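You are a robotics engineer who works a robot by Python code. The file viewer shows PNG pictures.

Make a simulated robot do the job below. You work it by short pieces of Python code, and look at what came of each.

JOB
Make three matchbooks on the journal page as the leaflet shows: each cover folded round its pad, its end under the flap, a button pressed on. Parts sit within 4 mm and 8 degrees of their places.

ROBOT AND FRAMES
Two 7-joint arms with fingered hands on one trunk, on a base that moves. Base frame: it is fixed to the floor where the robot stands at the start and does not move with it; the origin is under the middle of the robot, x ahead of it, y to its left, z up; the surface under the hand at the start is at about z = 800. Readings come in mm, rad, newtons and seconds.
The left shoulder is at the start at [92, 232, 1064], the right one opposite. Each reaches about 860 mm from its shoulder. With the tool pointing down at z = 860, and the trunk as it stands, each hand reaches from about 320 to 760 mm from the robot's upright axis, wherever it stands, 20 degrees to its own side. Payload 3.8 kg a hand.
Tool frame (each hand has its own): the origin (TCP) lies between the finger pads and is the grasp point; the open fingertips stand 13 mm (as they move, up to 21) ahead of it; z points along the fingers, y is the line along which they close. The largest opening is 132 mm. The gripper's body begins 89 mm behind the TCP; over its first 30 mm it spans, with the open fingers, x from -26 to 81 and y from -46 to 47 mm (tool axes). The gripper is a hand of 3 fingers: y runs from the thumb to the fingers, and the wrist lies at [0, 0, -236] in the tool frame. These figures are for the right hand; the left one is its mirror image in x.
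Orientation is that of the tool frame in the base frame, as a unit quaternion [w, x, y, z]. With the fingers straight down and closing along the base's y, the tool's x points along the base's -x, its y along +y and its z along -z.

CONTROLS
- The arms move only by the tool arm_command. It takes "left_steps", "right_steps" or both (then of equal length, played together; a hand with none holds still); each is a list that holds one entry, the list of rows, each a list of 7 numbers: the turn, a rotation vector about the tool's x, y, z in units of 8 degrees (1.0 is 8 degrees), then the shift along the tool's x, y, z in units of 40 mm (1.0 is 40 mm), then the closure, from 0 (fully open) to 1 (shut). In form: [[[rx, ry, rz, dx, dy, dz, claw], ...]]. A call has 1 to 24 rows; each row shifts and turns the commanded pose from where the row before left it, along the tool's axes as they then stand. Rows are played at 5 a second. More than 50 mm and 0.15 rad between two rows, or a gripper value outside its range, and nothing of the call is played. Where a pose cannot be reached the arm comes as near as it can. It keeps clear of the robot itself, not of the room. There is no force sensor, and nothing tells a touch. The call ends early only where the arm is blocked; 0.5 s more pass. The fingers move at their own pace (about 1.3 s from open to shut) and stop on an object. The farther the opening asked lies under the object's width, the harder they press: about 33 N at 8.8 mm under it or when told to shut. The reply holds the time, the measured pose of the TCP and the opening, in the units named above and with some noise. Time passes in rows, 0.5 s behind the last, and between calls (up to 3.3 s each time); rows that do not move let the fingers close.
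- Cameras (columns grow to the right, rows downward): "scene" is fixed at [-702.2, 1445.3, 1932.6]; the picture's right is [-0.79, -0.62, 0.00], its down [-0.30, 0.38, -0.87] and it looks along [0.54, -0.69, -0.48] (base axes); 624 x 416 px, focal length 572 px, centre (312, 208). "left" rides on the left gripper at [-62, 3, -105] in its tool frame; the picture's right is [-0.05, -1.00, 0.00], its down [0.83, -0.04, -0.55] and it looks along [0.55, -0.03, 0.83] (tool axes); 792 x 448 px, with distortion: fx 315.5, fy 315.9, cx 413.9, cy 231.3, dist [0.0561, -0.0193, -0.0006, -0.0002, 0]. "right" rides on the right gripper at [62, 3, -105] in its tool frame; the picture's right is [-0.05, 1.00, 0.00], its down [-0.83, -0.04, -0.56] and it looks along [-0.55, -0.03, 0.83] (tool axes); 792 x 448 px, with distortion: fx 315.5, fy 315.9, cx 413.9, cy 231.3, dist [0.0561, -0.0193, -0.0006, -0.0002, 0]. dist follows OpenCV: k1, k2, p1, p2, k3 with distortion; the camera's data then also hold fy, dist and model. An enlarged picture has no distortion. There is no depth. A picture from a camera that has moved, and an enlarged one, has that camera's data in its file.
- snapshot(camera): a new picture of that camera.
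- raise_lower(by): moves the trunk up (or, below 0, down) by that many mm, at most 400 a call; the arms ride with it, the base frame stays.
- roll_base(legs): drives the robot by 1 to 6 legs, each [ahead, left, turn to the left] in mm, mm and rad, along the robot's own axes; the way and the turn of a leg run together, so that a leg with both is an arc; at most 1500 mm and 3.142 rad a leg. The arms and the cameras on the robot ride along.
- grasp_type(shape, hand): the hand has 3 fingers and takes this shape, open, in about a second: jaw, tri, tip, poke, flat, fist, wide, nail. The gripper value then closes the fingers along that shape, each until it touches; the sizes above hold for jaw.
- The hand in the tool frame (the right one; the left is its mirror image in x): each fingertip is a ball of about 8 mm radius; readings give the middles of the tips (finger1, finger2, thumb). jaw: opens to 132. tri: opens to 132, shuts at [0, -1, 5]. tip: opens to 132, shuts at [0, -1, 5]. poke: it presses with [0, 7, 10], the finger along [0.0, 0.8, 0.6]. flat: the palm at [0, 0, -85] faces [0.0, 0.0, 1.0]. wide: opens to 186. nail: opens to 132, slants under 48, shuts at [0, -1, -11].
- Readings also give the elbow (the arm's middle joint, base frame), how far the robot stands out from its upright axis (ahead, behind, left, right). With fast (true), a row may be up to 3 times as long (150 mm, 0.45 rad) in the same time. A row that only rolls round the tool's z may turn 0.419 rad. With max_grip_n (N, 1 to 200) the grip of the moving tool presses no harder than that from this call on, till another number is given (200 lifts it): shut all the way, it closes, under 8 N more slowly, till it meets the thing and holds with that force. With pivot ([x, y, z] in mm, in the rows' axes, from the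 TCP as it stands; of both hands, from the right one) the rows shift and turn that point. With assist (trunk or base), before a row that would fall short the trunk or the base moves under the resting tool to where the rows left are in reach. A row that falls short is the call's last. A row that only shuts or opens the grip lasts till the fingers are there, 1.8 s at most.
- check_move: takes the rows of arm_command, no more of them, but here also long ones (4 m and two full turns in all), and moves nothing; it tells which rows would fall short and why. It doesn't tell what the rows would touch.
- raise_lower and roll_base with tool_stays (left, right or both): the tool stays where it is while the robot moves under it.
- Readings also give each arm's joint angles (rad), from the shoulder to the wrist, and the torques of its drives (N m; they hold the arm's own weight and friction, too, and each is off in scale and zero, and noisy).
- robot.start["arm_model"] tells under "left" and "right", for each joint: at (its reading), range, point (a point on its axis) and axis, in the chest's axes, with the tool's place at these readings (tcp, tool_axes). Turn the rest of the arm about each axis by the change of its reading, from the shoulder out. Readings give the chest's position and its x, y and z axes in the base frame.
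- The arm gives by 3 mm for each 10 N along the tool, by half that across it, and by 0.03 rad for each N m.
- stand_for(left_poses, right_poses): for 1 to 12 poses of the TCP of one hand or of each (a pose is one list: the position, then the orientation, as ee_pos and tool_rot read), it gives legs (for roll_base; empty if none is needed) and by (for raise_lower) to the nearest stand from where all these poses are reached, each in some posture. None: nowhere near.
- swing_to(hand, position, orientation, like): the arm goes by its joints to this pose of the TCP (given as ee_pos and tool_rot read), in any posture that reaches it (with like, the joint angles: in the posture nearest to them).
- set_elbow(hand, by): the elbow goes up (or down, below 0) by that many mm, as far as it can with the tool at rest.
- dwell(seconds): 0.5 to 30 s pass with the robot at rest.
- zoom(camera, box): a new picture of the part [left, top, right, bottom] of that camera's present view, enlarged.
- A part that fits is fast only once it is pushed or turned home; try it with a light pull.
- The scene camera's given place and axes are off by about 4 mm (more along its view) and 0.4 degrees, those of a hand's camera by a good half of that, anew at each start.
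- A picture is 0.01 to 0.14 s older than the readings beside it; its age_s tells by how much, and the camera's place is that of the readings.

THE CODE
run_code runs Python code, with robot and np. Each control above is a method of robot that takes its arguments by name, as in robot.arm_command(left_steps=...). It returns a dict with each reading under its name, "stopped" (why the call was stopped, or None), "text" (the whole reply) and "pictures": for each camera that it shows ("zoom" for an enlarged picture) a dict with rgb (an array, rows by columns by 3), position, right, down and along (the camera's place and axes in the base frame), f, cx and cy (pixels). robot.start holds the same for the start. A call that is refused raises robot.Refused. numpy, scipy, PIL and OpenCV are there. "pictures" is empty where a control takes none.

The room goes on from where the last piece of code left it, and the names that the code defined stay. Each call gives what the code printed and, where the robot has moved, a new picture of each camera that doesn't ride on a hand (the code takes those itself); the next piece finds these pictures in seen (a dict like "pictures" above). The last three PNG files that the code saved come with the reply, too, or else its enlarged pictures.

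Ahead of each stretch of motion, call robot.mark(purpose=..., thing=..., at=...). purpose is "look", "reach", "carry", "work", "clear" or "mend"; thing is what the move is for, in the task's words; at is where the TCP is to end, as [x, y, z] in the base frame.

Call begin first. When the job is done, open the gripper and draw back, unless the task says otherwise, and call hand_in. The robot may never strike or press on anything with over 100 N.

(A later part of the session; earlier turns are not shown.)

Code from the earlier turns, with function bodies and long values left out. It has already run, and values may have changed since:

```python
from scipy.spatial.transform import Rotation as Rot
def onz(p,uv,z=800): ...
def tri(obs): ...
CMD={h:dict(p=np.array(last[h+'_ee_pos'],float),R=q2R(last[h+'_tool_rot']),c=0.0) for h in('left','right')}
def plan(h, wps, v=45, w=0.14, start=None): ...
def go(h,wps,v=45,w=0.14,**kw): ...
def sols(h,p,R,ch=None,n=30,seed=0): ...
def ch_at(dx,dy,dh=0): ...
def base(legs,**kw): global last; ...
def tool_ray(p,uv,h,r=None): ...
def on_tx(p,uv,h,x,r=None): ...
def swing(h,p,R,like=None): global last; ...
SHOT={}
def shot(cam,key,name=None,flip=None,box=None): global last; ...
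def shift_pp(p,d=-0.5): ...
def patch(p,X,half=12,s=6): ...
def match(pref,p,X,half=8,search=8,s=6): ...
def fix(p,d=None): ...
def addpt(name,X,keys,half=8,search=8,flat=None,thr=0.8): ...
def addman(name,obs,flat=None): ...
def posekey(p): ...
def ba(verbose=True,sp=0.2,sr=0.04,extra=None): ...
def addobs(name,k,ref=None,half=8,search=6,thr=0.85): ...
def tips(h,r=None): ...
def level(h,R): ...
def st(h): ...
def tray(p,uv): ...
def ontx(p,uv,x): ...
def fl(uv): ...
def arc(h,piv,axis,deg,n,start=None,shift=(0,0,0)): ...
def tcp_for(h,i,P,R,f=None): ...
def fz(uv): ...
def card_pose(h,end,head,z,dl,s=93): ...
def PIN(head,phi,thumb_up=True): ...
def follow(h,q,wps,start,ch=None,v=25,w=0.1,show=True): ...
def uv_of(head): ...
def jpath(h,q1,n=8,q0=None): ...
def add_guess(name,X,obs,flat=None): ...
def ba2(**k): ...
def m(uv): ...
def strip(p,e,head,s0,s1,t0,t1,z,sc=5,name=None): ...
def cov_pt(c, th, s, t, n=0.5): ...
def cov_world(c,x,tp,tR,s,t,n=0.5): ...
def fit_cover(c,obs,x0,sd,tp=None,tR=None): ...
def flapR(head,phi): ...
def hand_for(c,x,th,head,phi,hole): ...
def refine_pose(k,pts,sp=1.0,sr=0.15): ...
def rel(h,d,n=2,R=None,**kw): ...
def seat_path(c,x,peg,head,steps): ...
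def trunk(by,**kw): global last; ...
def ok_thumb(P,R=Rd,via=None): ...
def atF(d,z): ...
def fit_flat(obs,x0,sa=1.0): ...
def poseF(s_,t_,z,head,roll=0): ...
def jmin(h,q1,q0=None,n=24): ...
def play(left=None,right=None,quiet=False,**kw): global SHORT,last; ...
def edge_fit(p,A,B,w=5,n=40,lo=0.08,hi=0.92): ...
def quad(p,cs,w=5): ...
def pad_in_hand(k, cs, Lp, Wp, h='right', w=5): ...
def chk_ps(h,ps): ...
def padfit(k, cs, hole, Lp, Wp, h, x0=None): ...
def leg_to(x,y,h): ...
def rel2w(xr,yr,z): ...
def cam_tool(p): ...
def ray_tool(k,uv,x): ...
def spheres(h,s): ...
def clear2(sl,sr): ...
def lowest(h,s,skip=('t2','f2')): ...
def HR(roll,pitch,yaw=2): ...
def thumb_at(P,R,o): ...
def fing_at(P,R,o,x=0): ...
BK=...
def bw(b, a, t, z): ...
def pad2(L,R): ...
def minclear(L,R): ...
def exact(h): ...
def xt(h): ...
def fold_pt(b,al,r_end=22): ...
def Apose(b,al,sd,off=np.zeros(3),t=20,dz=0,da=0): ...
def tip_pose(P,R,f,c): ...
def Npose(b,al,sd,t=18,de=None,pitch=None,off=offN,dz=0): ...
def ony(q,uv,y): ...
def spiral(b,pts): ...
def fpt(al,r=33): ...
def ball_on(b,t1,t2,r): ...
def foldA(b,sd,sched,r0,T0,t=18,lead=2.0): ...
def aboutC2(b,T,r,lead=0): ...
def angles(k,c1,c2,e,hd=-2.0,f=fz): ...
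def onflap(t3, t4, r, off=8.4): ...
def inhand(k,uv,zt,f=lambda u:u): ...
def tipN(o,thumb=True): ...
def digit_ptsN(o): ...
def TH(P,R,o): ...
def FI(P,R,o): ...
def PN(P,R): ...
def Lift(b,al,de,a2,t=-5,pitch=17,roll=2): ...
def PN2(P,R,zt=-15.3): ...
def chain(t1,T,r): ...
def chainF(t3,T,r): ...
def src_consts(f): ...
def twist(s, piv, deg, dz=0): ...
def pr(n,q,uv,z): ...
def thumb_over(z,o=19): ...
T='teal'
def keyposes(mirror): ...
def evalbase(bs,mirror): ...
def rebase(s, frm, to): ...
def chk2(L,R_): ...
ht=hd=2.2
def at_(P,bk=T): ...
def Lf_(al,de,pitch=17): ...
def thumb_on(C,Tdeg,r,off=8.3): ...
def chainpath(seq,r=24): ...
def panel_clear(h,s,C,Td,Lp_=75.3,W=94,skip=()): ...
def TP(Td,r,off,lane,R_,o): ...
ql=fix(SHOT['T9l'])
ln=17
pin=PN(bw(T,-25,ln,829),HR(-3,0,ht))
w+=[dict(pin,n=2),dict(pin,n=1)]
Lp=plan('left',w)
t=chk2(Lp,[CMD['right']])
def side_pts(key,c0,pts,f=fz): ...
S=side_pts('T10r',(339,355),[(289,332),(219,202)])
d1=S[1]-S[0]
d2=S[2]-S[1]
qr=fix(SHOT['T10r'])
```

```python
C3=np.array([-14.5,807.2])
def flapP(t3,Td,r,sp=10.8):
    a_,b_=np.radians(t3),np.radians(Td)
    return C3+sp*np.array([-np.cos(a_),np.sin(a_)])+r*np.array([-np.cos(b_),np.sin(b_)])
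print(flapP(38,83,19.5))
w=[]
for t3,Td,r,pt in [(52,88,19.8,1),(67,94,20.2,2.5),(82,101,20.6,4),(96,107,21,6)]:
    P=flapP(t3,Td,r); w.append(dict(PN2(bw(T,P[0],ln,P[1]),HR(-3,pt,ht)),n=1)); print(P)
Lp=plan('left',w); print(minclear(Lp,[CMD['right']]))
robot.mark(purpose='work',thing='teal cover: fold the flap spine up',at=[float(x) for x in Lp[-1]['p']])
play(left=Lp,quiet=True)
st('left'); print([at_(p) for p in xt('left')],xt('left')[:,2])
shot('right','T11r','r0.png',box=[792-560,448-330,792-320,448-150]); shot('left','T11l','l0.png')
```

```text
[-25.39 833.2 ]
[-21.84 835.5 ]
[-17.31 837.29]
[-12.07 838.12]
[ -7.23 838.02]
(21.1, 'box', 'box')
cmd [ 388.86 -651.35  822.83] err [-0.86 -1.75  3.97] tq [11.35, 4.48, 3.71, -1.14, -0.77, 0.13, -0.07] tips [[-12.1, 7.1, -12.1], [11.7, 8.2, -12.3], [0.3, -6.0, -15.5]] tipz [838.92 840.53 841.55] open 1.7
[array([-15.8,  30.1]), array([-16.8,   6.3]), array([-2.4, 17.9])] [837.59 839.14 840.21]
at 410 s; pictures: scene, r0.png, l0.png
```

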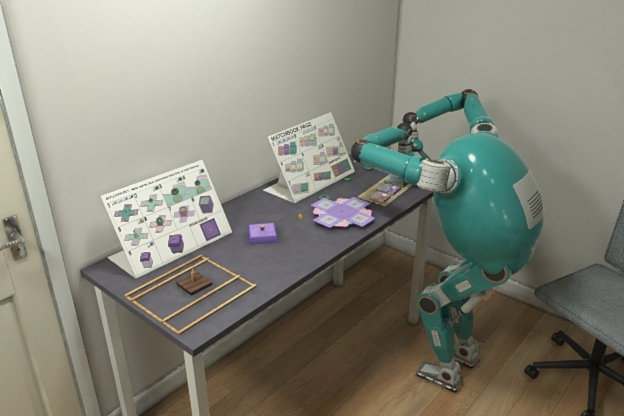

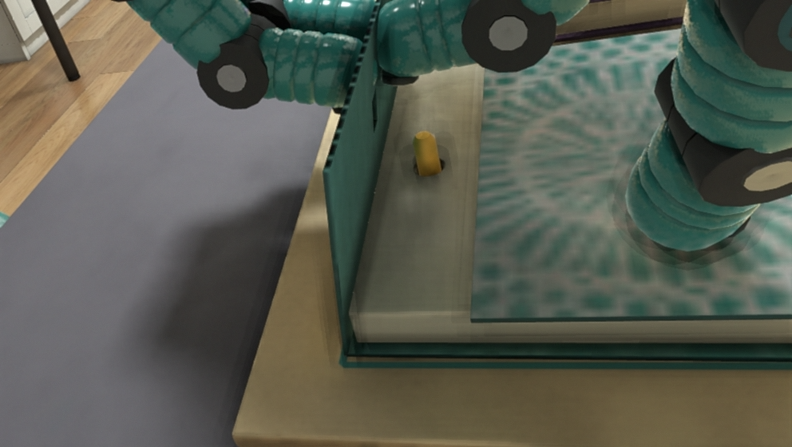

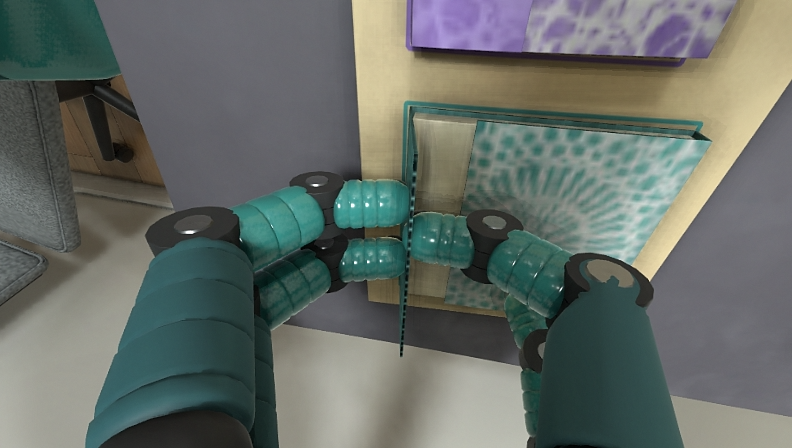

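```python
S=side_pts('T11r',(344,355),[(340,322),(325,170)]); print(S)
LHR=HR(-32,10,ht-17)
w=[dict(TH(bw(T,1.5,17,839),HR(-3,6,ht),14),n=1),dict(TH(bw(T,4,17,843),HR(-4,6,ht),24),n=1),dict(TH(bw(T,5,18,858),HR(-8,5,ht-3),36),n=2),dict(TH(bw(T,-4,21,870),HR(-15,4,ht-7),48),n=1),dict(TH(bw(T,-20,25,871),HR(-22,3,ht-11),60),n=1),dict(TH(bw(T,-34,27,862),HR(-28,2,ht-15),70),n=1),dict(TH(bw(T,-34,28,850),HR(-32,2,ht-17),70),n=1),dict(TH(bw(T,-31,28,840),HR(-32,2,ht-17),70),n=2)]
Lp=plan('left',w)
Cf=np.array([-19,817.])
for l in Lp: print(clear2(l,CMD['right']),panel_clear('left',l,Cf,80,Lp_=32.5),lowest('left',l,skip=()),l['p'].round(0))
t=chk2(Lp,[CMD['right']]); print(t)
```

```text
[[-13.8 -47.1 807.2]
 [-12.5 -47.1 816.1]
 [ -7.2 -47.1 850.1]]
(22.2, 'box', 'box') (7.1, 'f2') (831.0, 't2') [ 381. -651.  829.]
(24.4, 'box', 'box') (10.1, 't2') (835.0, 't2') [ 379. -652.  834.]
(30.6, 'box', 'box') (9.9, 't2') (842.0, 't2') [ 376. -651.  841.]
(37.7, 'box', 'box') (12.4, 't2') (850.0, 't2') [ 374. -650.  849.]
(55.7, 't1', 't1') (15.0, 't2') (862.0, 't2') [ 359. -646.  863.]
(73.6, 'f2', 'f2') (15.0, 't2') (862.0, 'f2') [ 339. -637.  874.]
(86.5, 't2', 'f2') (16.4, 't2') (851.0, 'f2') [ 321. -630.  867.]
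(83.4, 't2', 't2') (10.0, 't2') (838.0, 'f2') [ 321. -627.  855.]
(81.0, 't2', 't2') (6.1, 't2') (833.0, 'f2') [ 323. -627.  850.]
(78.8, 't2', 't2') (2.4, 't2') (828.0, 'f2') [ 324. -627.  845.]
every row is in reach
at 410 s; pictures: scene
```

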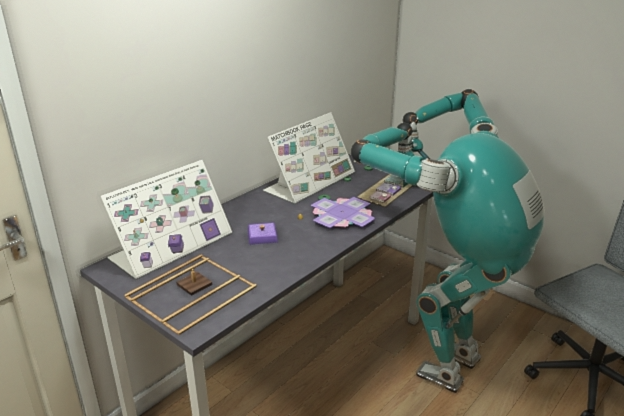

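```python
w[5]=dict(TH(bw(T,-37,27,863),HR(-28,2,ht-15),70),n=1); w[6]=dict(TH(bw(T,-39,28,851),HR(-32,2,ht-17),70),n=1); w[7]=dict(TH(bw(T,-36,28,840),HR(-32,2,ht-17),70),n=2)
Lp=plan('left',w); t=chk2(Lp,[CMD['right']]); print(t)
if 'every row' in t:
    robot.mark(purpose='work',thing='teal cover: fold the flap down over the peg',at=[float(x) for x in TH(bw(T,7.5,28,824.5),LHR,70)['p']])
    play(left=Lp,quiet=True,max_grip_n=200)
    st('left'); print([at_(p) for p in xt('left')],xt('left')[:,2])
    shot('right','T12r','r0.png',box=[792-560,448-330,792-320,448-150]); shot('left','T12l','l0.png')
```

```text
every row is in reach
cmd [ 319.39 -627.35  844.93] err [ 1.71 -1.15  1.27] tq [11.39, 2.37, 4.51, -0.14, -0.02, -0.49, 0.0] tips [[-12.7, 42.8, 3.9], [11.4, 43.4, 4.0], [0.5, -44.0, 2.8]] tipz [837.71 850.38 842.52] open 69.8
[array([-115.5,   63.3]), array([-121.6,   43.7]), array([-35.3,  28. ])] [837.33 850.03 841.99]
at 413 s; pictures: scene, r0.png, l0.png
```

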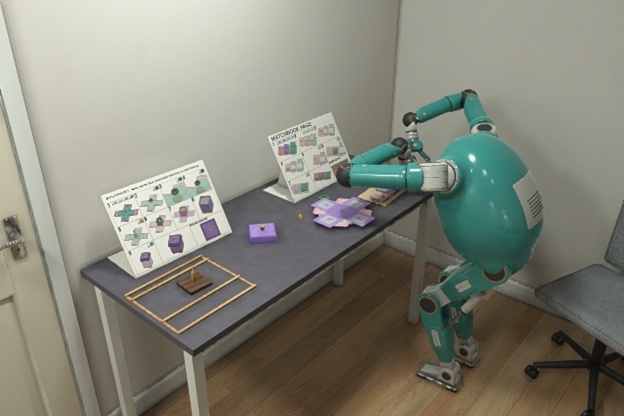

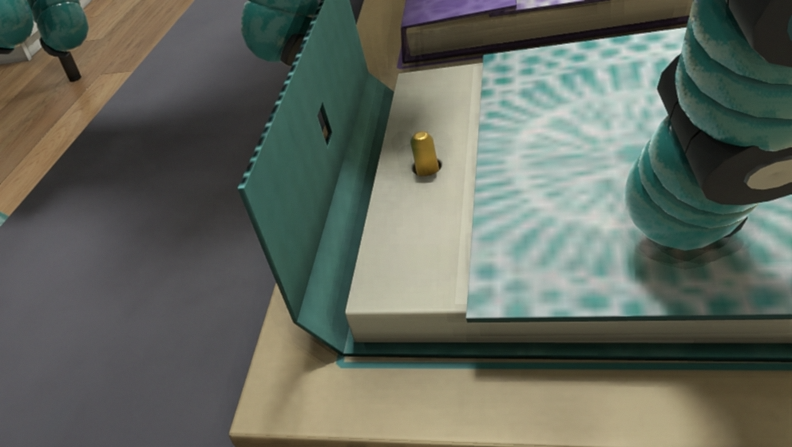

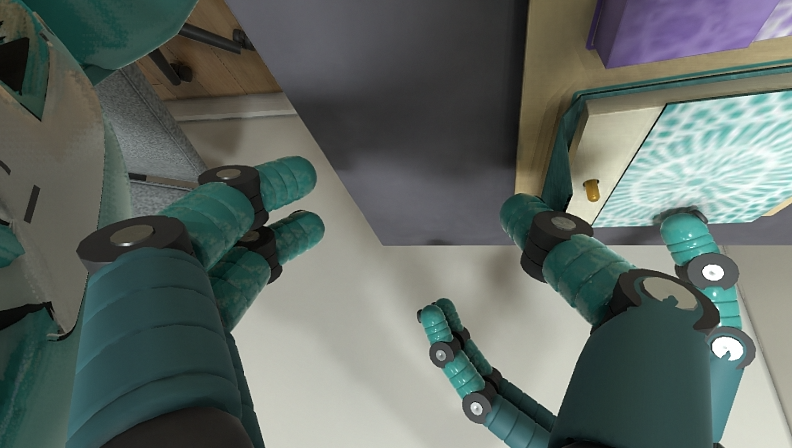

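```python
S=side_pts('T12r',(343,355),[(295,322),(240,188)]); print(S)
def LT(a_,z,pt,lane=28): 
    s=TH(bw(T,a_,lane,z),HR(-32,pt,ht-17),70); s['p']=s['p']+[-0.7,0,-1.5]; return s
w=[dict(LT(-31,833,1),n=1),dict(LT(-25,831,1),n=1),dict(LT(-20,831,2),n=1),dict(LT(-15.5,831.8,3),n=1),dict(LT(-11,833,4.5),n=1),dict(LT(-6.5,833.3,6),n=1)]
Lp=plan('left',w); print(minclear(Lp,[CMD['right']]))
play(left=Lp,quiet=True)
st('left'); print([at_(p) for p in xt('left')],xt('left')[:,2])
shot('right','T13r','r0.png',box=[792-560,448-330,792-320,448-150]); shot('left','T13l','l0.png')
```

```text
[[-13.4 -47.1 807.2]
 [-20.6 -47.1 816.3]
 [-21.8 -47.1 847.9]]
(60.4, 't2', 't2')
cmd [ 348.61 -626.33  839.77] err [ 0.09 -1.67  1.73] tq [11.5, 3.02, 4.96, -0.31, -0.24, -0.36, 0.05] tips [[-11.0, 43.7, 3.9], [11.4, 43.4, 4.0], [0.5, -44.0, 2.8]] tipz [836.7  848.4  835.08] open 69.8
[array([-88.8,  62.5]), array([-92.9,  43.9]), array([-7.4, 27.9])] [836.17 847.91 834.48]
at 416 s; pictures: scene, r0.png, l0.png
```

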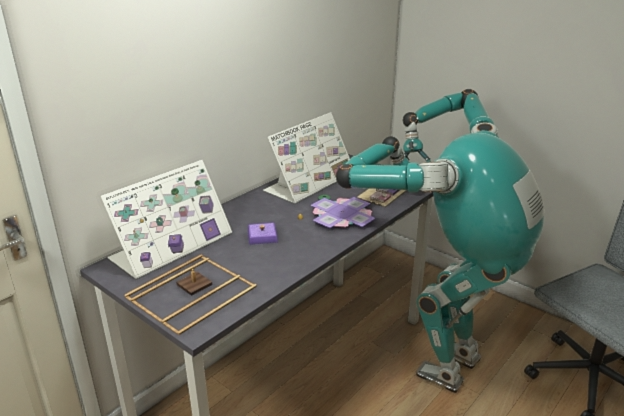

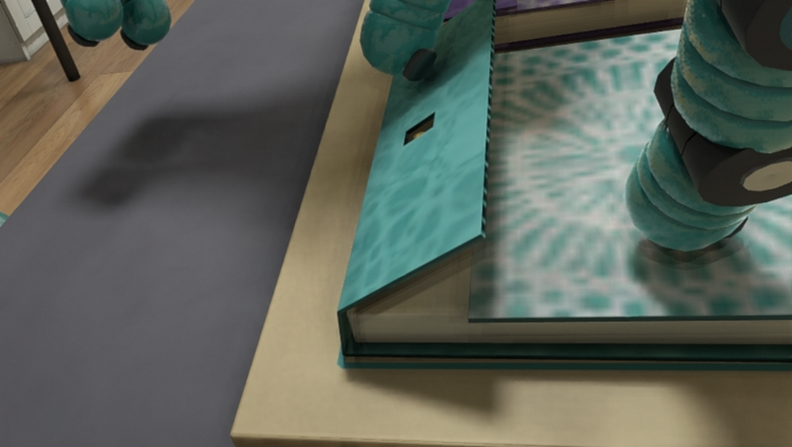

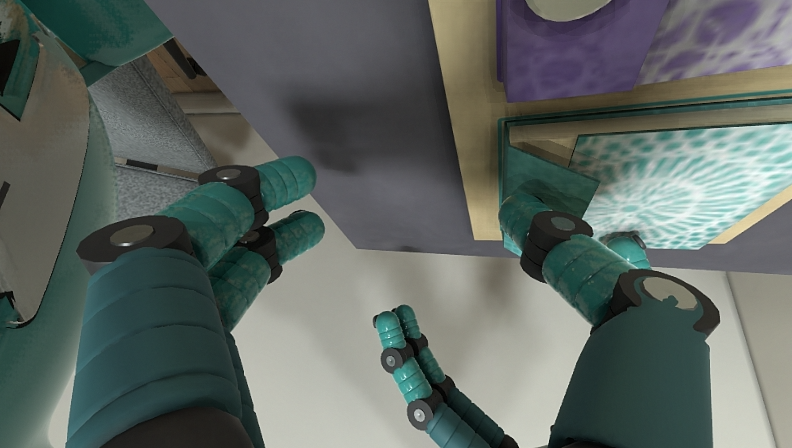

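```python
w=[dict(LT(-2,832.3,7),n=1),dict(LT(2,830.3,8),n=1),dict(LT(5.5,827.5,9),n=1),dict(LT(7.5,824.8,10),n=1),dict(LT(7.8,822.8,10),n=1)]
Lp=plan('left',w); print(minclear(Lp,[CMD['right']]))
play(left=Lp,quiet=True)
st('left'); print([at_(p) for p in xt('left')],xt('left')[:,2])
shot('right','T14r','r0.png',box=[792-730,448-330,792-320,448-150]); shot('left','T14l','l0.png')
```

```text
(51.2, 't2', 't2')
cmd [ 363.54 -625.95  832.28] err [-0.04 -1.55  5.62] tq [9.68, 4.37, 2.19, -0.63, -0.5, 0.89, 0.37] tips [[-11.0, 43.7, 3.9], [11.4, 43.4, 4.0], [0.6, -43.3, 2.4]] tipz [835.97 847.66 829.15] open 69.3
[array([-75. ,  62.2]), array([-78.5,  43.4]), array([ 5.6, 28. ])] [835.42 847.1  828.65]
at 417 s; pictures: scene, r0.png, l0.png
```

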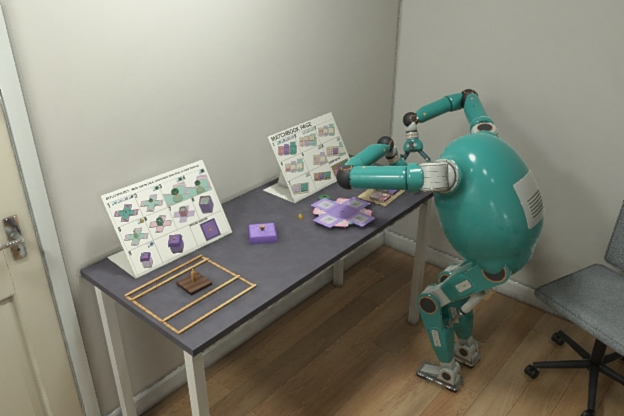

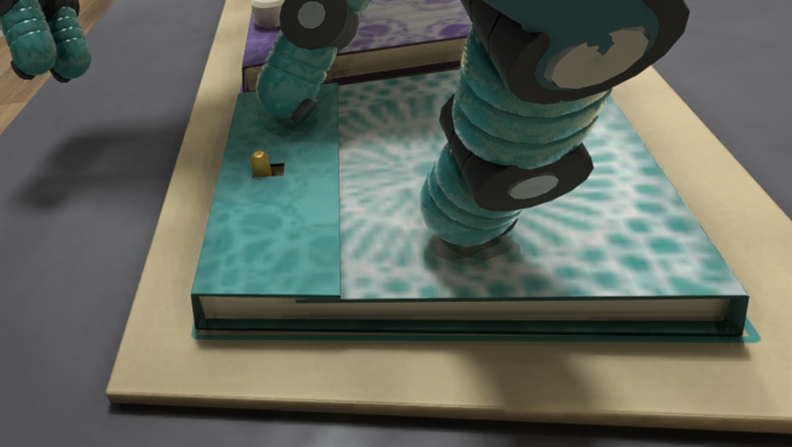

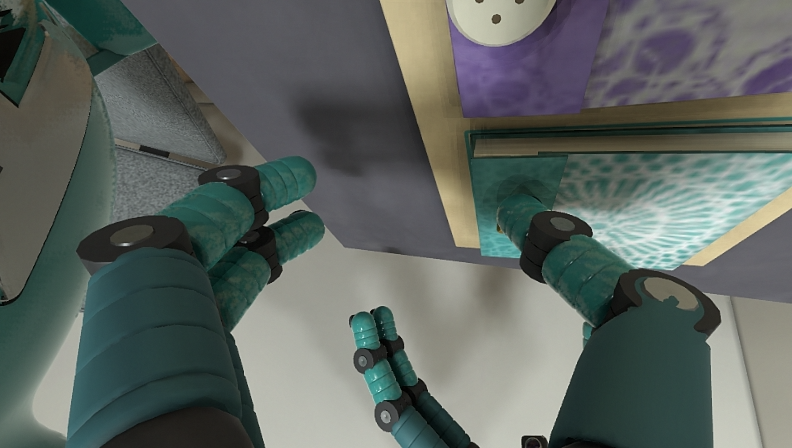

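```python
shot('scene','S2','s0.png',box=[290,100,390,190])
qs=fix(SHOT['S2'])
print('leaflet corner',onz(fix(SHOT['T1r']),fl((610,184)),801.6).round(0),onz(fix(SHOT['T1r']),fl((790,160)),801.6).round(0))
print('btn from left cam',onz(fix(SHOT['T9l']),(743,228),811.2).round(1))
print('ring from left cam',onz(fix(SHOT['T9l']),(712,212),812).round(1))
S=side_pts('T14r',(195,329),[(193,293),(341,299),(297,301),(748,296),(742,335)]); print(S)
qr=fix(SHOT['T14r']); print('peg',at_(onz(qr,fz((258,154)),823.2)), onz(qr,fz((258,154)),823.2))
```

```text
leaflet corner [ 652. -630.  802.] [ 716. -633.  802.]
btn from left cam [ 708.9 -737.8  811.2]
ring from left cam [ 626.9 -706.2  812. ]
[[-13.9 -47.1 807.2]
 [-11.7 -47.1 819.2]
 [ 19.6 -47.1 816.4]
 [ 10.6 -47.1 816. ]
 [ 85.8 -47.1 815.3]
 [ 86.8 -47.1 805.4]]
peg [0.  0.9] [ 398.3  -666.34  823.2 ]
at 417 s; pictures: s0.png
```

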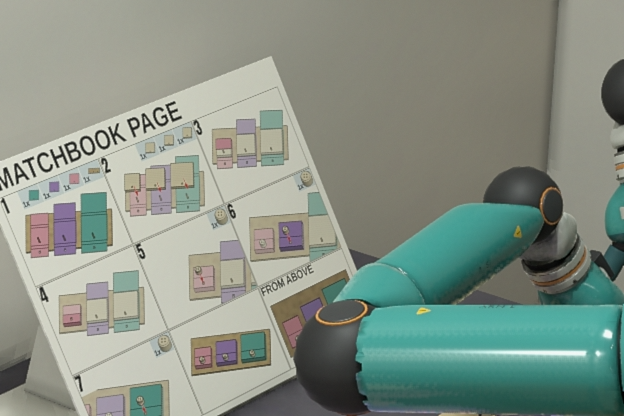

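```python
BT3=np.array([716,-742.]); RB3=HR(0,0,-10)
rw=[dict(p=CMD['right']['p']+[2,-2,16],R=CMD['right']['R'],c=1-118/132,n=2),dict(p=np.array([440,-730,875.]),R=HR(18,12,15),c=1-95/132,n=2),dict(p=np.array([600,-742,878.]),R=HR(7,5,0),c=1-52/132,n=4),dict(p=np.array([700,-742,862.]),R=HR(1,1,-8),c=0.78,n=3),dict(p=np.r_[BT3,842],R=RB3,c=0.78,n=2)]
Rp_=plan('right',rw); print(len(Rp_),minclear([CMD['left']],Rp_))
t=chk2([CMD['left']],Rp_); print(t)
if 'every row' in t:
    robot.mark(purpose='reach',thing='button for the teal matchbook',at=[716,-742,799])
    play(right=Rp_,quiet=True)
    st('left'); st('right'); ex=exact('right'); print(ex[0])
    shot('right','T15r','r0.png'); SHOT['T15r']['ex']=ex; shot('left','T15l','l0.png')
```

```text
13 (52.3, 't2', 't2')
every row is in reach
cmd [ 363.54 -625.95  832.28] err [-0.14 -1.35  5.72] tq [9.5, 4.22, 2.46, -1.0, -0.58, 0.71, 0.28] tips [[-11.0, 43.7, 3.9], [11.4, 43.4, 4.0], [-0.9, -43.1, 2.5]] tipz [835.84 847.53 828.64] open 69.7
cmd [ 716. -742.  842.] err [-0.1 -0.3 -0.5] tq [25.68, 3.65, 4.22, -2.02, -0.02, 0.02, 0.02] tips [[12.3, 23.2, -11.3], [-11.9, 22.2, -10.4], [-0.5, -23.7, -12.0]] tipz [852.75 851.89 853.53] open 30.5
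[ 715.08 -742.67  842.2 ]
at 421 s; pictures: scene, r0.png, l0.png
```

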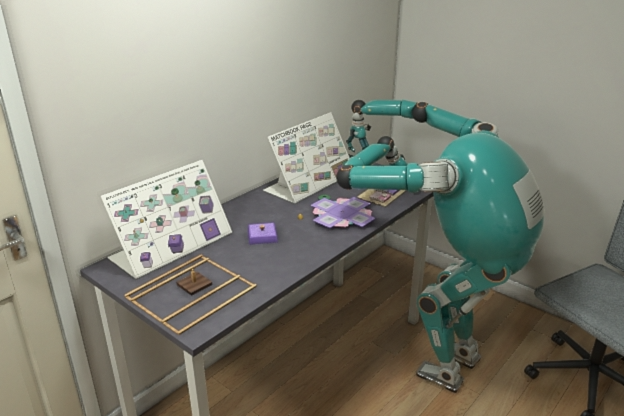

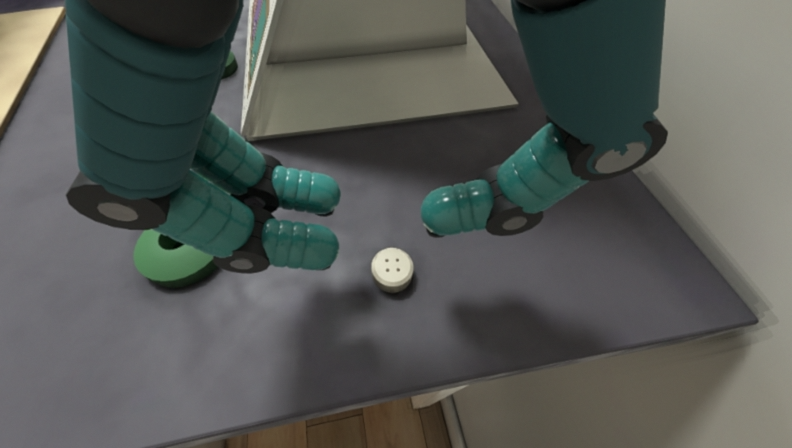

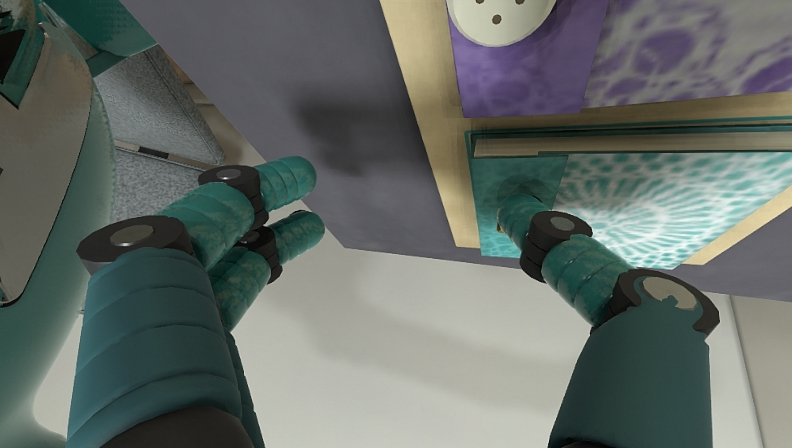

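```python
qr=fix(SHOT['T15r']); B3=onz(qr,fl((392.2,265.2)),811.2); print(B3)
err=SHOT['T15r']['ex'][0]-CMD['right']['p']
tgt=B3-RB3.apply([0,1.2,0])-err; tgt[2]=816
go('right',[dict(p=tgt,R=RB3,c=0.785,n=3)],quiet=True)
ex=exact('right'); print(ex[0],ex[0]-CMD['right']['p'])
shot('right','T16r','r0.png',box=[280,130,560,290]); SHOT['T16r']['ex']=ex
```

```text
[ 721.22 -744.53  811.2 ]
[ 723.26 -744.45  814.51] [-0.07 -0.39 -1.49]
at 422 s; pictures: scene, r0.png
```

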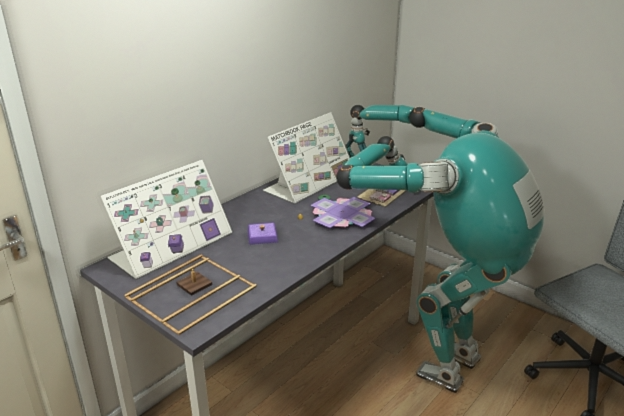

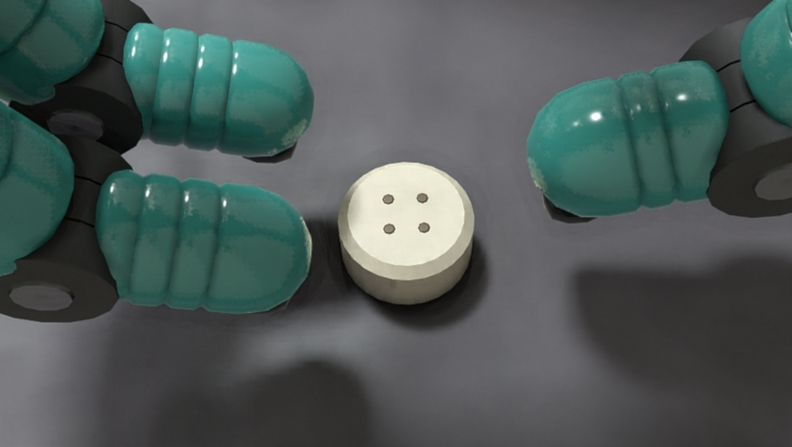

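```python
qr=fix(SHOT['T16r']); p,R=SHOT['T16r']['ex'][:2]
B3=onz(qr,fz((406,213.2)),811.2); loc=R.inv().apply(B3-p); print(B3,loc)
sh=R.apply([loc[0]-0,loc[1]-1.0,0]); p0=CMD['right']['p']+[sh[0],sh[1],0]
go('right',[dict(p=np.r_[p0[:2],806],R=RB3,c=0.785,n=2),dict(p=np.r_[p0[:2],799.3],R=RB3,c=0.785,n=2)],quiet=True)
st('right'); print(exact('right')[0])
go('right',[dict(p=CMD['right']['p'],R=RB3,c=1.0,n=1)],max_grip_n=6,quiet=True)
st('right'); ex=exact('right')
shot('right','T17r','r0.png',box=[280,130,560,290]); SHOT['T17r']['ex']=ex
```

```text
[ 722.09 -743.48  811.2 ] [-0.75  1.34  3.3 ]
cmd [ 723.13 -743.27  799.3 ] err [ 0.37  0.77 -0.6 ] tq [26.0, 3.9, 3.54, -1.87, -0.05, -0.06, 0.06] tips [[11.9, 21.9, -11.2], [-11.9, 22.2, -10.4], [0.4, -23.2, -11.6]] tipz [809.85 809.09 810.33] open 28.0
[ 721.87 -742.08  798.99]
cmd [ 723.13 -743.27  799.3 ] err [ 0.37  0.57 -0.3 ] tq [25.91, 3.68, 3.49, -1.96, -0.03, 0.0, 0.02] tips [[11.3, 13.0, -11.2], [-12.1, 12.4, -11.2], [0.3, -17.3, -12.2]] tipz [810.17 810.2  811.22] open 11.3
at 424 s; pictures: scene, r0.png
```

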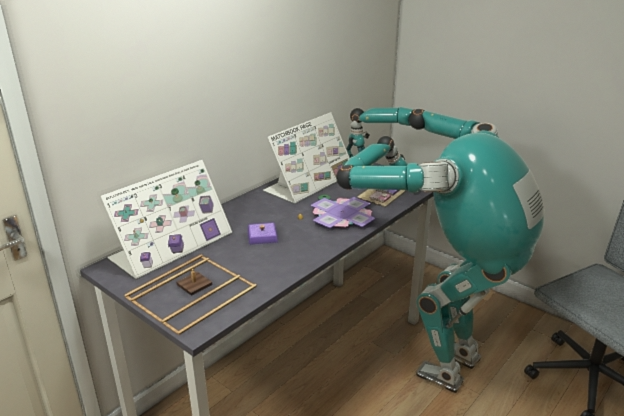

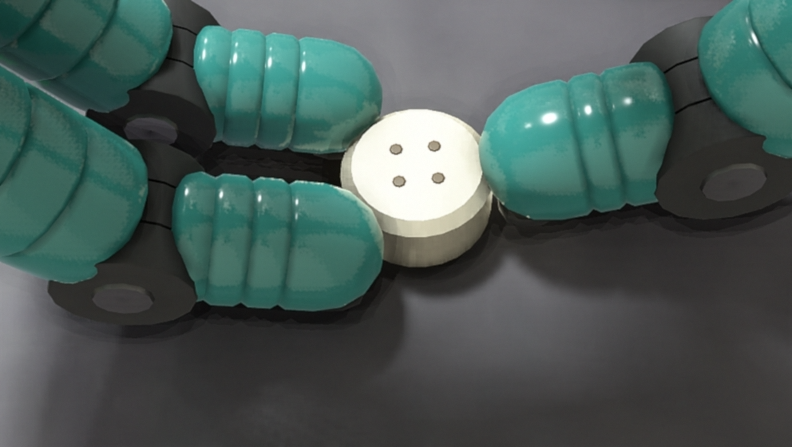

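```python
p0=CMD['right']['p'].copy(); RBh=HR(0,0,2.2); pg=np.array([398.3,-666.5])
hov=np.r_[pg,831]
rw=[dict(p=p0+[0,0,7],R=RB3,c=1.0,n=1),dict(p=p0+[0,0,15],R=RB3,c=1.0,n=1),dict(p=p0+[-6,1,28],R=RB3,c=1.0,n=1),dict(p=np.array([690,-738,845.]),R=RB3,c=1.0,n=1),
    dict(p=np.array([440,-692,850.]),R=HR(0,0,0),c=1.0,n=7),dict(p=hov+[8,-8,10],R=RBh,c=1.0,n=2),dict(p=hov,R=RBh,c=1.0,n=2)]
Rp_=plan('right',rw); mc=minclear([CMD['left']],Rp_); print(len(Rp_),mc)
print(clear2(CMD['left'],dict(p=hov-[0,0,16],R=HR(0,3,2.2),c=0.9)),clear2(CMD['left'],dict(p=hov-[19,0,16],R=HR(0,3,2.2),c=0.85)))
t=chk2([CMD['left']],Rp_); print(t)
if 'every row' in t and mc[0]>2:
    robot.mark(purpose='carry',thing='button for the teal matchbook',at=[398.3,-666.5,815.])
    play(right=Rp_,quiet=True)
    st('left'); st('right'); ex=exact('right'); print(ex[0])
    shot('right','T18r','r0.png',box=[290,120,560,330]); SHOT['T18r']['ex']=ex
    shot('left','T18l','l0.png',box=[420,130,620,280])
```

```text
15 (5.9, 'box', 'box')
(7.5, 'box', 'box') (8.4, 'box', 'box')
every row is in reach
cmd [ 363.54 -625.95  832.28] err [ 0.86 -1.75  4.72] tq [9.63, 3.68, 2.12, -0.16, -0.27, 0.64, 0.28] tips [[-11.0, 43.7, 3.9], [11.4, 43.4, 4.0], [-0.2, -44.5, 3.0]] tipz [834.76 846.47 827.44] open 69.7
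cmd [ 398.3 -666.5  831. ] err [-0.9  0.7 -1.3] tq [15.61, 1.29, 6.05, -1.13, -0.06, -0.07, 0.07] tips [[12.3, 12.2, -10.1], [-12.1, 12.4, -11.2], [-0.1, -15.9, -12.4]] tipz [839.8 840.9 842.1] open 10.8
[ 396.69 -666.02  831.05]
at 428 s; pictures: scene, r0.png, l0.png
```

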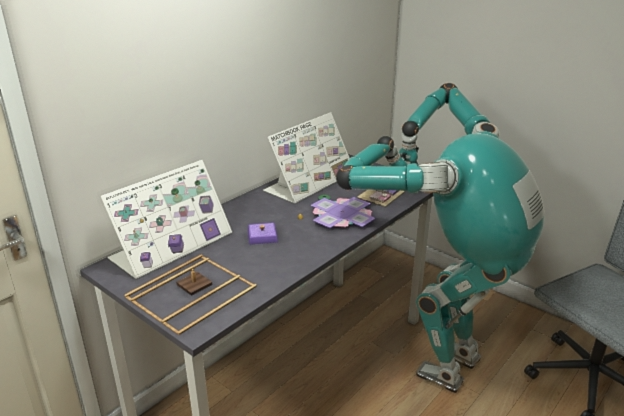

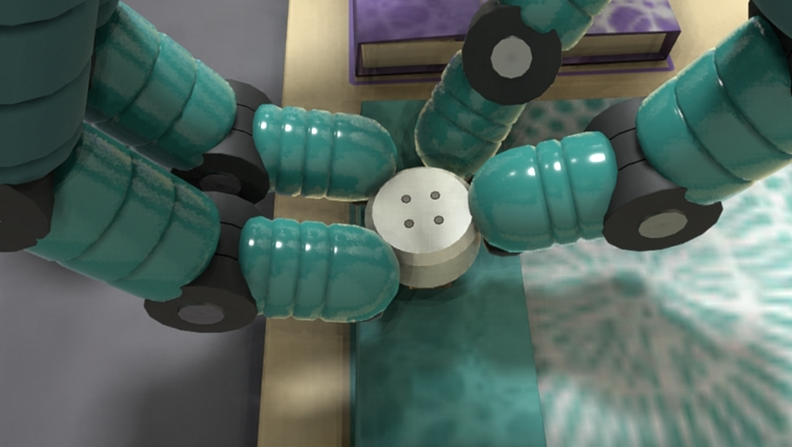

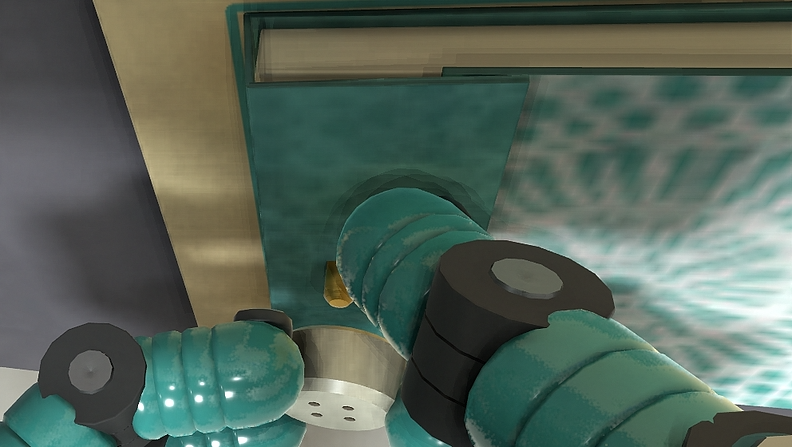

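```python
shot('right','T19r','r0.png',box=[340,150,480,250]); SHOT['T19r']['ex']=exact('right')
shot('left','T19l','l0.png',box=[450,205,560,285])
shot('right','T19w','r1.png',box=[300,60,560,330])
```

```text
at 428 s; pictures: r0.png, l0.png, r1.png
```

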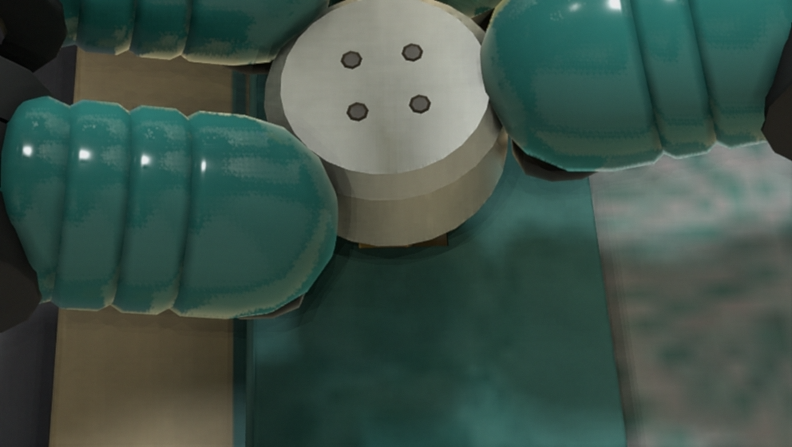

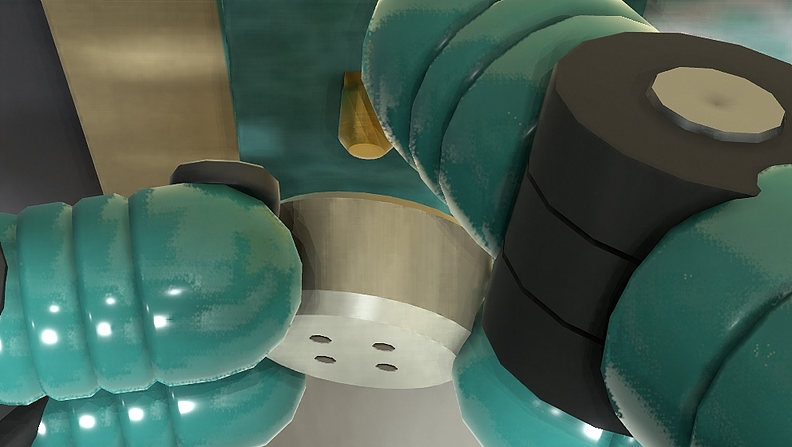

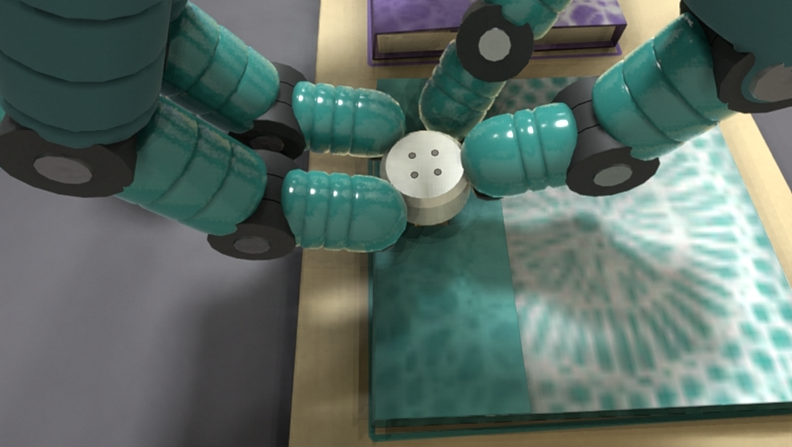

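```python
qr=fix(SHOT['T19r']); ql=fix(SHOT['T19l'])
hl=[(320,339),(383,347),(325,359.5),(387,367.5)]; hr=[(351,60),(412,52.5),(357.5,111.5),(419.5,104)]
tt=[tri([(ql,a_),(qr,fz(b_))]) for a_,b_ in zip(hl,hr)]; Ps=np.array([t[0] for t in tt]); print(Ps.round(2),[round(t[1][0],2) for t in tt])
ex_=(Ps[1]-Ps[0]+Ps[3]-Ps[2]); ey_=(Ps[0]-Ps[2]+Ps[1]-Ps[3]); n=np.cross(ex_,ey_); n/=np.linalg.norm(n); cB=Ps.mean(0); print('centre',cB,'tilt',np.degrees(np.arcsin(n[:2])))
for z in [815,816,817,818]:
    A_=onz(ql,(344,72),z); B_=onz(qr,fz((359,248)),z); C_=onz(qr,fz((447,245)),z)
    print(z,A_.round(2),B_.round(2),C_.round(2),'w',round(A_[1]-B_[1],2),'peg top (left cam)',onz(ql,(366,151),z+5.5).round(2))
print('btn in left cam at tri z',onz(ql,(353.75,353.25),cB[2]),'in right cam',onz(qr,fz((385,82)),cB[2]))
qw=fix(SHOT['T19w'])
for z in [816,817]: print(z,'flap left edge',onz(qw,fz((400,78)),z).round(1),'right edge',onz(qw,fz((400,418)),z).round(1))
```

```text
[[ 394.47 -664.06  842.17]
 [ 399.53 -663.61  842.45]
 [ 394.94 -669.11  842.13]
 [ 400.   -668.66  842.4 ]] [np.float64(0.38), np.float64(0.38), np.float64(0.38), np.float64(0.42)]
centre [ 397.23 -666.36  842.29] tilt [-2.99 -0.81]
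815 [ 394.8 -667.7  815. ] [ 394.25 -667.48  815.  ] [ 402.83 -667.36  815.  ] w -0.21 peg top (left cam) [ 397.27 -672.42  820.5 ]
816 [ 394.84 -665.85  816.  ] [ 394.26 -668.    816.  ] [ 402.77 -667.88  816.  ] w 2.15 peg top (left cam) [ 397.28 -670.36  821.5 ]
817 [ 394.88 -664.    817.  ] [ 394.27 -668.51  817.  ] [ 402.71 -668.39  817.  ] w 4.51 peg top (left cam) [ 397.28 -668.31  822.5 ]
818 [ 394.92 -662.15  818.  ] [ 394.28 -669.02  818.  ] [ 402.65 -668.91  818.  ] w 6.87 peg top (left cam) [ 397.29 -666.26  823.5 ]
btn in left cam at tri z [ 397.63 -666.34  842.29] in right cam [ 396.85 -666.39  842.29]
816 flap left edge [ 390.4 -616.3  816. ] right edge [ 390.5 -713.3  816. ]
817 flap left edge [ 390.4 -617.3  817. ] right edge [ 390.6 -713.4  817. ]
at 428 s; pictures: none, as the robot has not moved
```

```python
ex=exact('right'); bot=cB-10*n; loc=ex[1].inv().apply(bot-ex[0]); print(bot,loc)
Rn=Rot.from_euler('y',3.0,degrees=True)*CMD['right']['R']
err=ex[0]-CMD['right']['p']
pegT=np.array([bot[0]-0.85,-665.9,823.1])
pn=pegT+[0,0,2.2]-Rn.apply(loc)-err
print(pn,clear2(CMD['left'],dict(p=pn,R=Rn,c=0.9)))
go('right',[dict(p=pn,R=Rn,c=1.0,n=3)],quiet=True)
ex=exact('right'); print(ex[0],ex[0]+ex[1].apply(loc),pegT)
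shot('right','T20r','r0.png',box=[340,150,480,250])
shot('left','T20l','l0.png',box=[450,205,560,285])
```

```text
[ 397.75 -666.22  832.3 ] [ 0.23 -1.06 -1.26]
[ 397.39 -666.19  824.05] (5.9, 'box', 'box')
[ 397.82 -665.98  822.67] [ 398.96 -666.17  823.87] [ 396.9 -665.9  823.1]
at 429 s; pictures: scene, r0.png, l0.png
```

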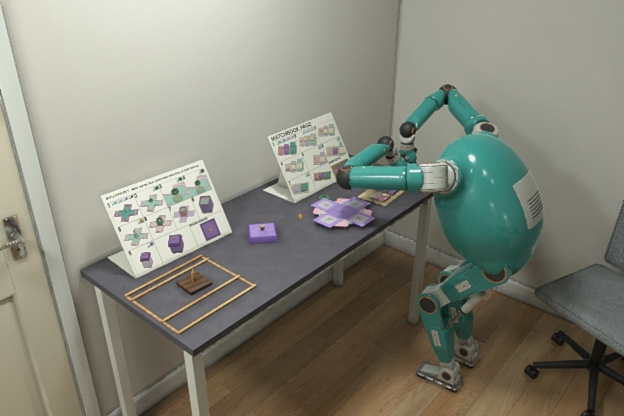

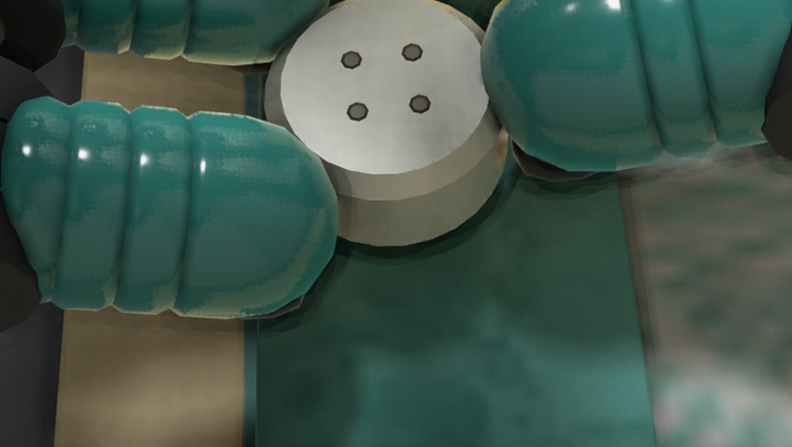

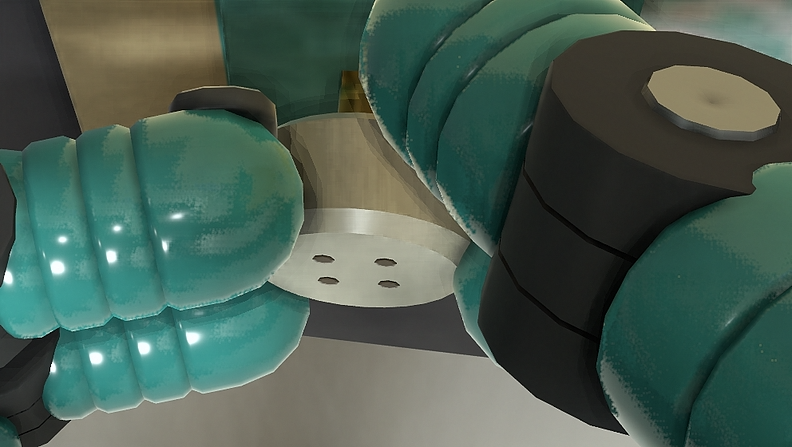

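```python
qr=fix(SHOT['T20r']); ql=fix(SHOT['T20l'])
hl=[(323.5,258.5),(385,262),(328,280.5),(388.5,284)]
tt=[tri([(ql,a_),(qr,fz(b_))]) for a_,b_ in zip(hl,hr)]; Ps=np.array([t[0] for t in tt])
ex_=(Ps[1]-Ps[0]+Ps[3]-Ps[2]); ey_=(Ps[0]-Ps[2]+Ps[1]-Ps[3]); n=np.cross(ex_,ey_); n/=np.linalg.norm(n); cB=Ps.mean(0); print('centre',cB,'tilt',np.degrees(np.arcsin(n[:2])),[round(t[1][0],2) for t in tt])
print('left cam: btn',onz(ql,np.mean(hl,0),cB[2]).round(2),'slot corner',onz(ql,(342,70),817.6).round(2))
q0=fix(SHOT['T19l']); print('before: slot corner',onz(q0,(344,72),817.6).round(2),'peg',ony(q0,(366,151),-665.9).round(2))
q1=fix(SHOT['T19r'])
print('right cam flap edge now',onz(qr,fz((641,330)),817.6).round(2),'before',onz(q1,fz((611,330)),817.6).round(2),'btn',onz(qr,fz((385,82)),cB[2]).round(2))
```

```text
centre [ 398.01 -666.87  834.67] tilt [-0.12 -0.72] [np.float64(0.6), np.float64(0.6), np.float64(0.63), np.float64(0.59)]
left cam: btn [ 397.42 -666.9   834.67] slot corner [ 394.86 -662.52  817.6 ]
before: slot corner [ 394.9  -662.89  817.6 ] peg [ 397.29 -665.9   823.68]
right cam flap edge now [ 419.14 -681.82  817.6 ] before [ 417.31 -677.78  817.6 ] btn [ 398.62 -666.91  834.67]
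at 429 s; pictures: none, as the robot has not moved
```

```python
shot('right','T20w','r1.png',box=[300,60,560,330])
import cv2
def edge_v(key,u0,u1,v0,v1):
    im=SHOT[key]['rgb'][::-1,::-1].astype(float)[v0:v1,u0:u1].mean(1)
    g=np.linalg.norm(np.diff(im,axis=0),axis=1); return g.round(0), v0+0.5+np.argmax(g)
print(edge_v('T19w',385,400,70,90)); print(edge_v('T19w',560,620,395,435))
```

```text
(array([ 5.,  4.,  1.,  1.,  2.,  3.,  7., 15., 12.,  7.,  2.,  1.,  2.,  1.,  3.,  2.,  0.,  1.,  1.]), np.float64(77.5))
(array([ 2.,  2.,  2.,  1.,  2.,  3.,  2.,  4.,  1.,  2.,  3.,  1.,  1.,  4., 28., 50., 41., 14.,  2.,  1.,  3.,  4.,  6.,  4.,  5.,  8.,  6.,  2.,  7., 12., 17., 17.,
       14., 13., 11., 11.,  7.,  2.,  0.]), np.float64(410.5))
at 429 s; pictures: r1.png
```

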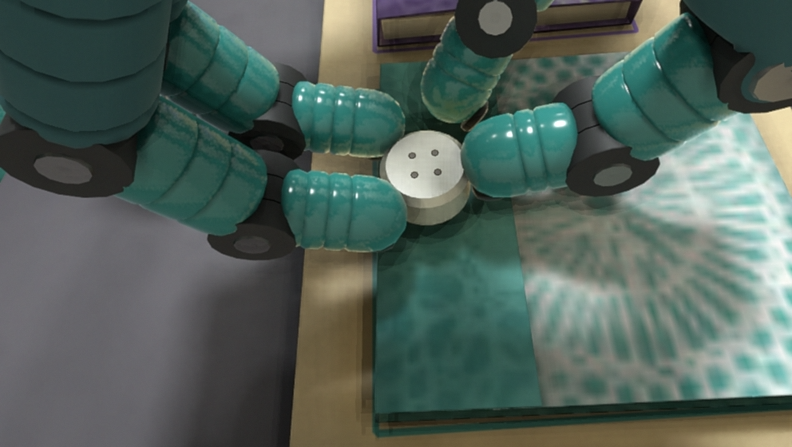

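```python
for key,(ua,va0,va1),(ub,vb0,vb1),zb in [('T19w',(392,70,90),(590,395,420),842.29),('T20w',(400,52,72),(600,392,412),None)]:
    q=fix(SHOT[key]); vl=edge_v(key,ua-8,ua+8,va0,va1)[1]; vr=edge_v(key,ub-25,ub+25,vb0,vb1)[1]
    zt=SHOT[key]['position'][2]-SHOT['T19w']['position'][2]
    for z in [817.0,817.6]:
        A_=onz(q,fz((ua,vl)),z); B_=onz(q,fz((ub,vr)),z-0.9)
        yl=A_[1]+(397.5-A_[0])*0.0384; yr=B_[1]+(397.5-B_[0])*0.0384
        print(key,z,vl,vr,'left',round(yl,2),'right',round(yr,2),'W',round(yl-yr,1),'mid',round((yl+yr)/2,2),'btn',onz(q,fz((424.7,163.8)),842.29+zt).round(2),round(zt,2))
```

```text
T19w 817.0 77.5 410.5 left -616.64 right -713.99 W 97.3 mid -665.31 btn [ 396.9  -666.44  842.29] 0.0
T19w 817.6 77.5 410.5 left -617.2 right -714.07 W 96.9 mid -665.63 btn [ 396.9  -666.44  842.29] 0.0
T20w 817.0 62.5 403.5 left -618.17 right -714.01 W 95.8 mid -666.09 btn [ 398.62 -666.23  833.59] -8.7
T20w 817.6 62.5 403.5 left -618.77 right -714.1 W 95.3 mid -666.44 btn [ 398.62 -666.23  833.59] -8.7
at 429 s; pictures: none, as the robot has not moved
```

```python
p0=CMD['right']['p'].copy()
go('right',[dict(p=p0+[-0.2,0.8,-1.0],R=Rn,c=1.0,n=1),dict(p=p0+[-0.2,0.8,-7.2],R=Rn,c=1.0,n=4)],quiet=True)
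st('right'); ex=exact('right'); print(ex[0],ex[0]+ex[1].apply(loc))
shot('right','T21r','r0.png',box=[340,150,480,250])
shot('left','T21l','l0.png',box=[450,195,560,275])
```

```text
cmd [ 397.19 -665.39  816.85] err [-0.19  0.89 -0.25] tq [15.58, 1.41, 5.93, -1.7, -0.36, 0.05, 0.01] tips [[11.4, 11.6, -11.5], [-12.1, 12.4, -11.2], [-0.6, -17.1, -11.9]] tipz [828.63 828.5  827.59] open 11.1
[ 396.85 -664.94  816.45] [ 397.98 -665.14  817.65]
at 430 s; pictures: scene, r0.png, l0.png
```

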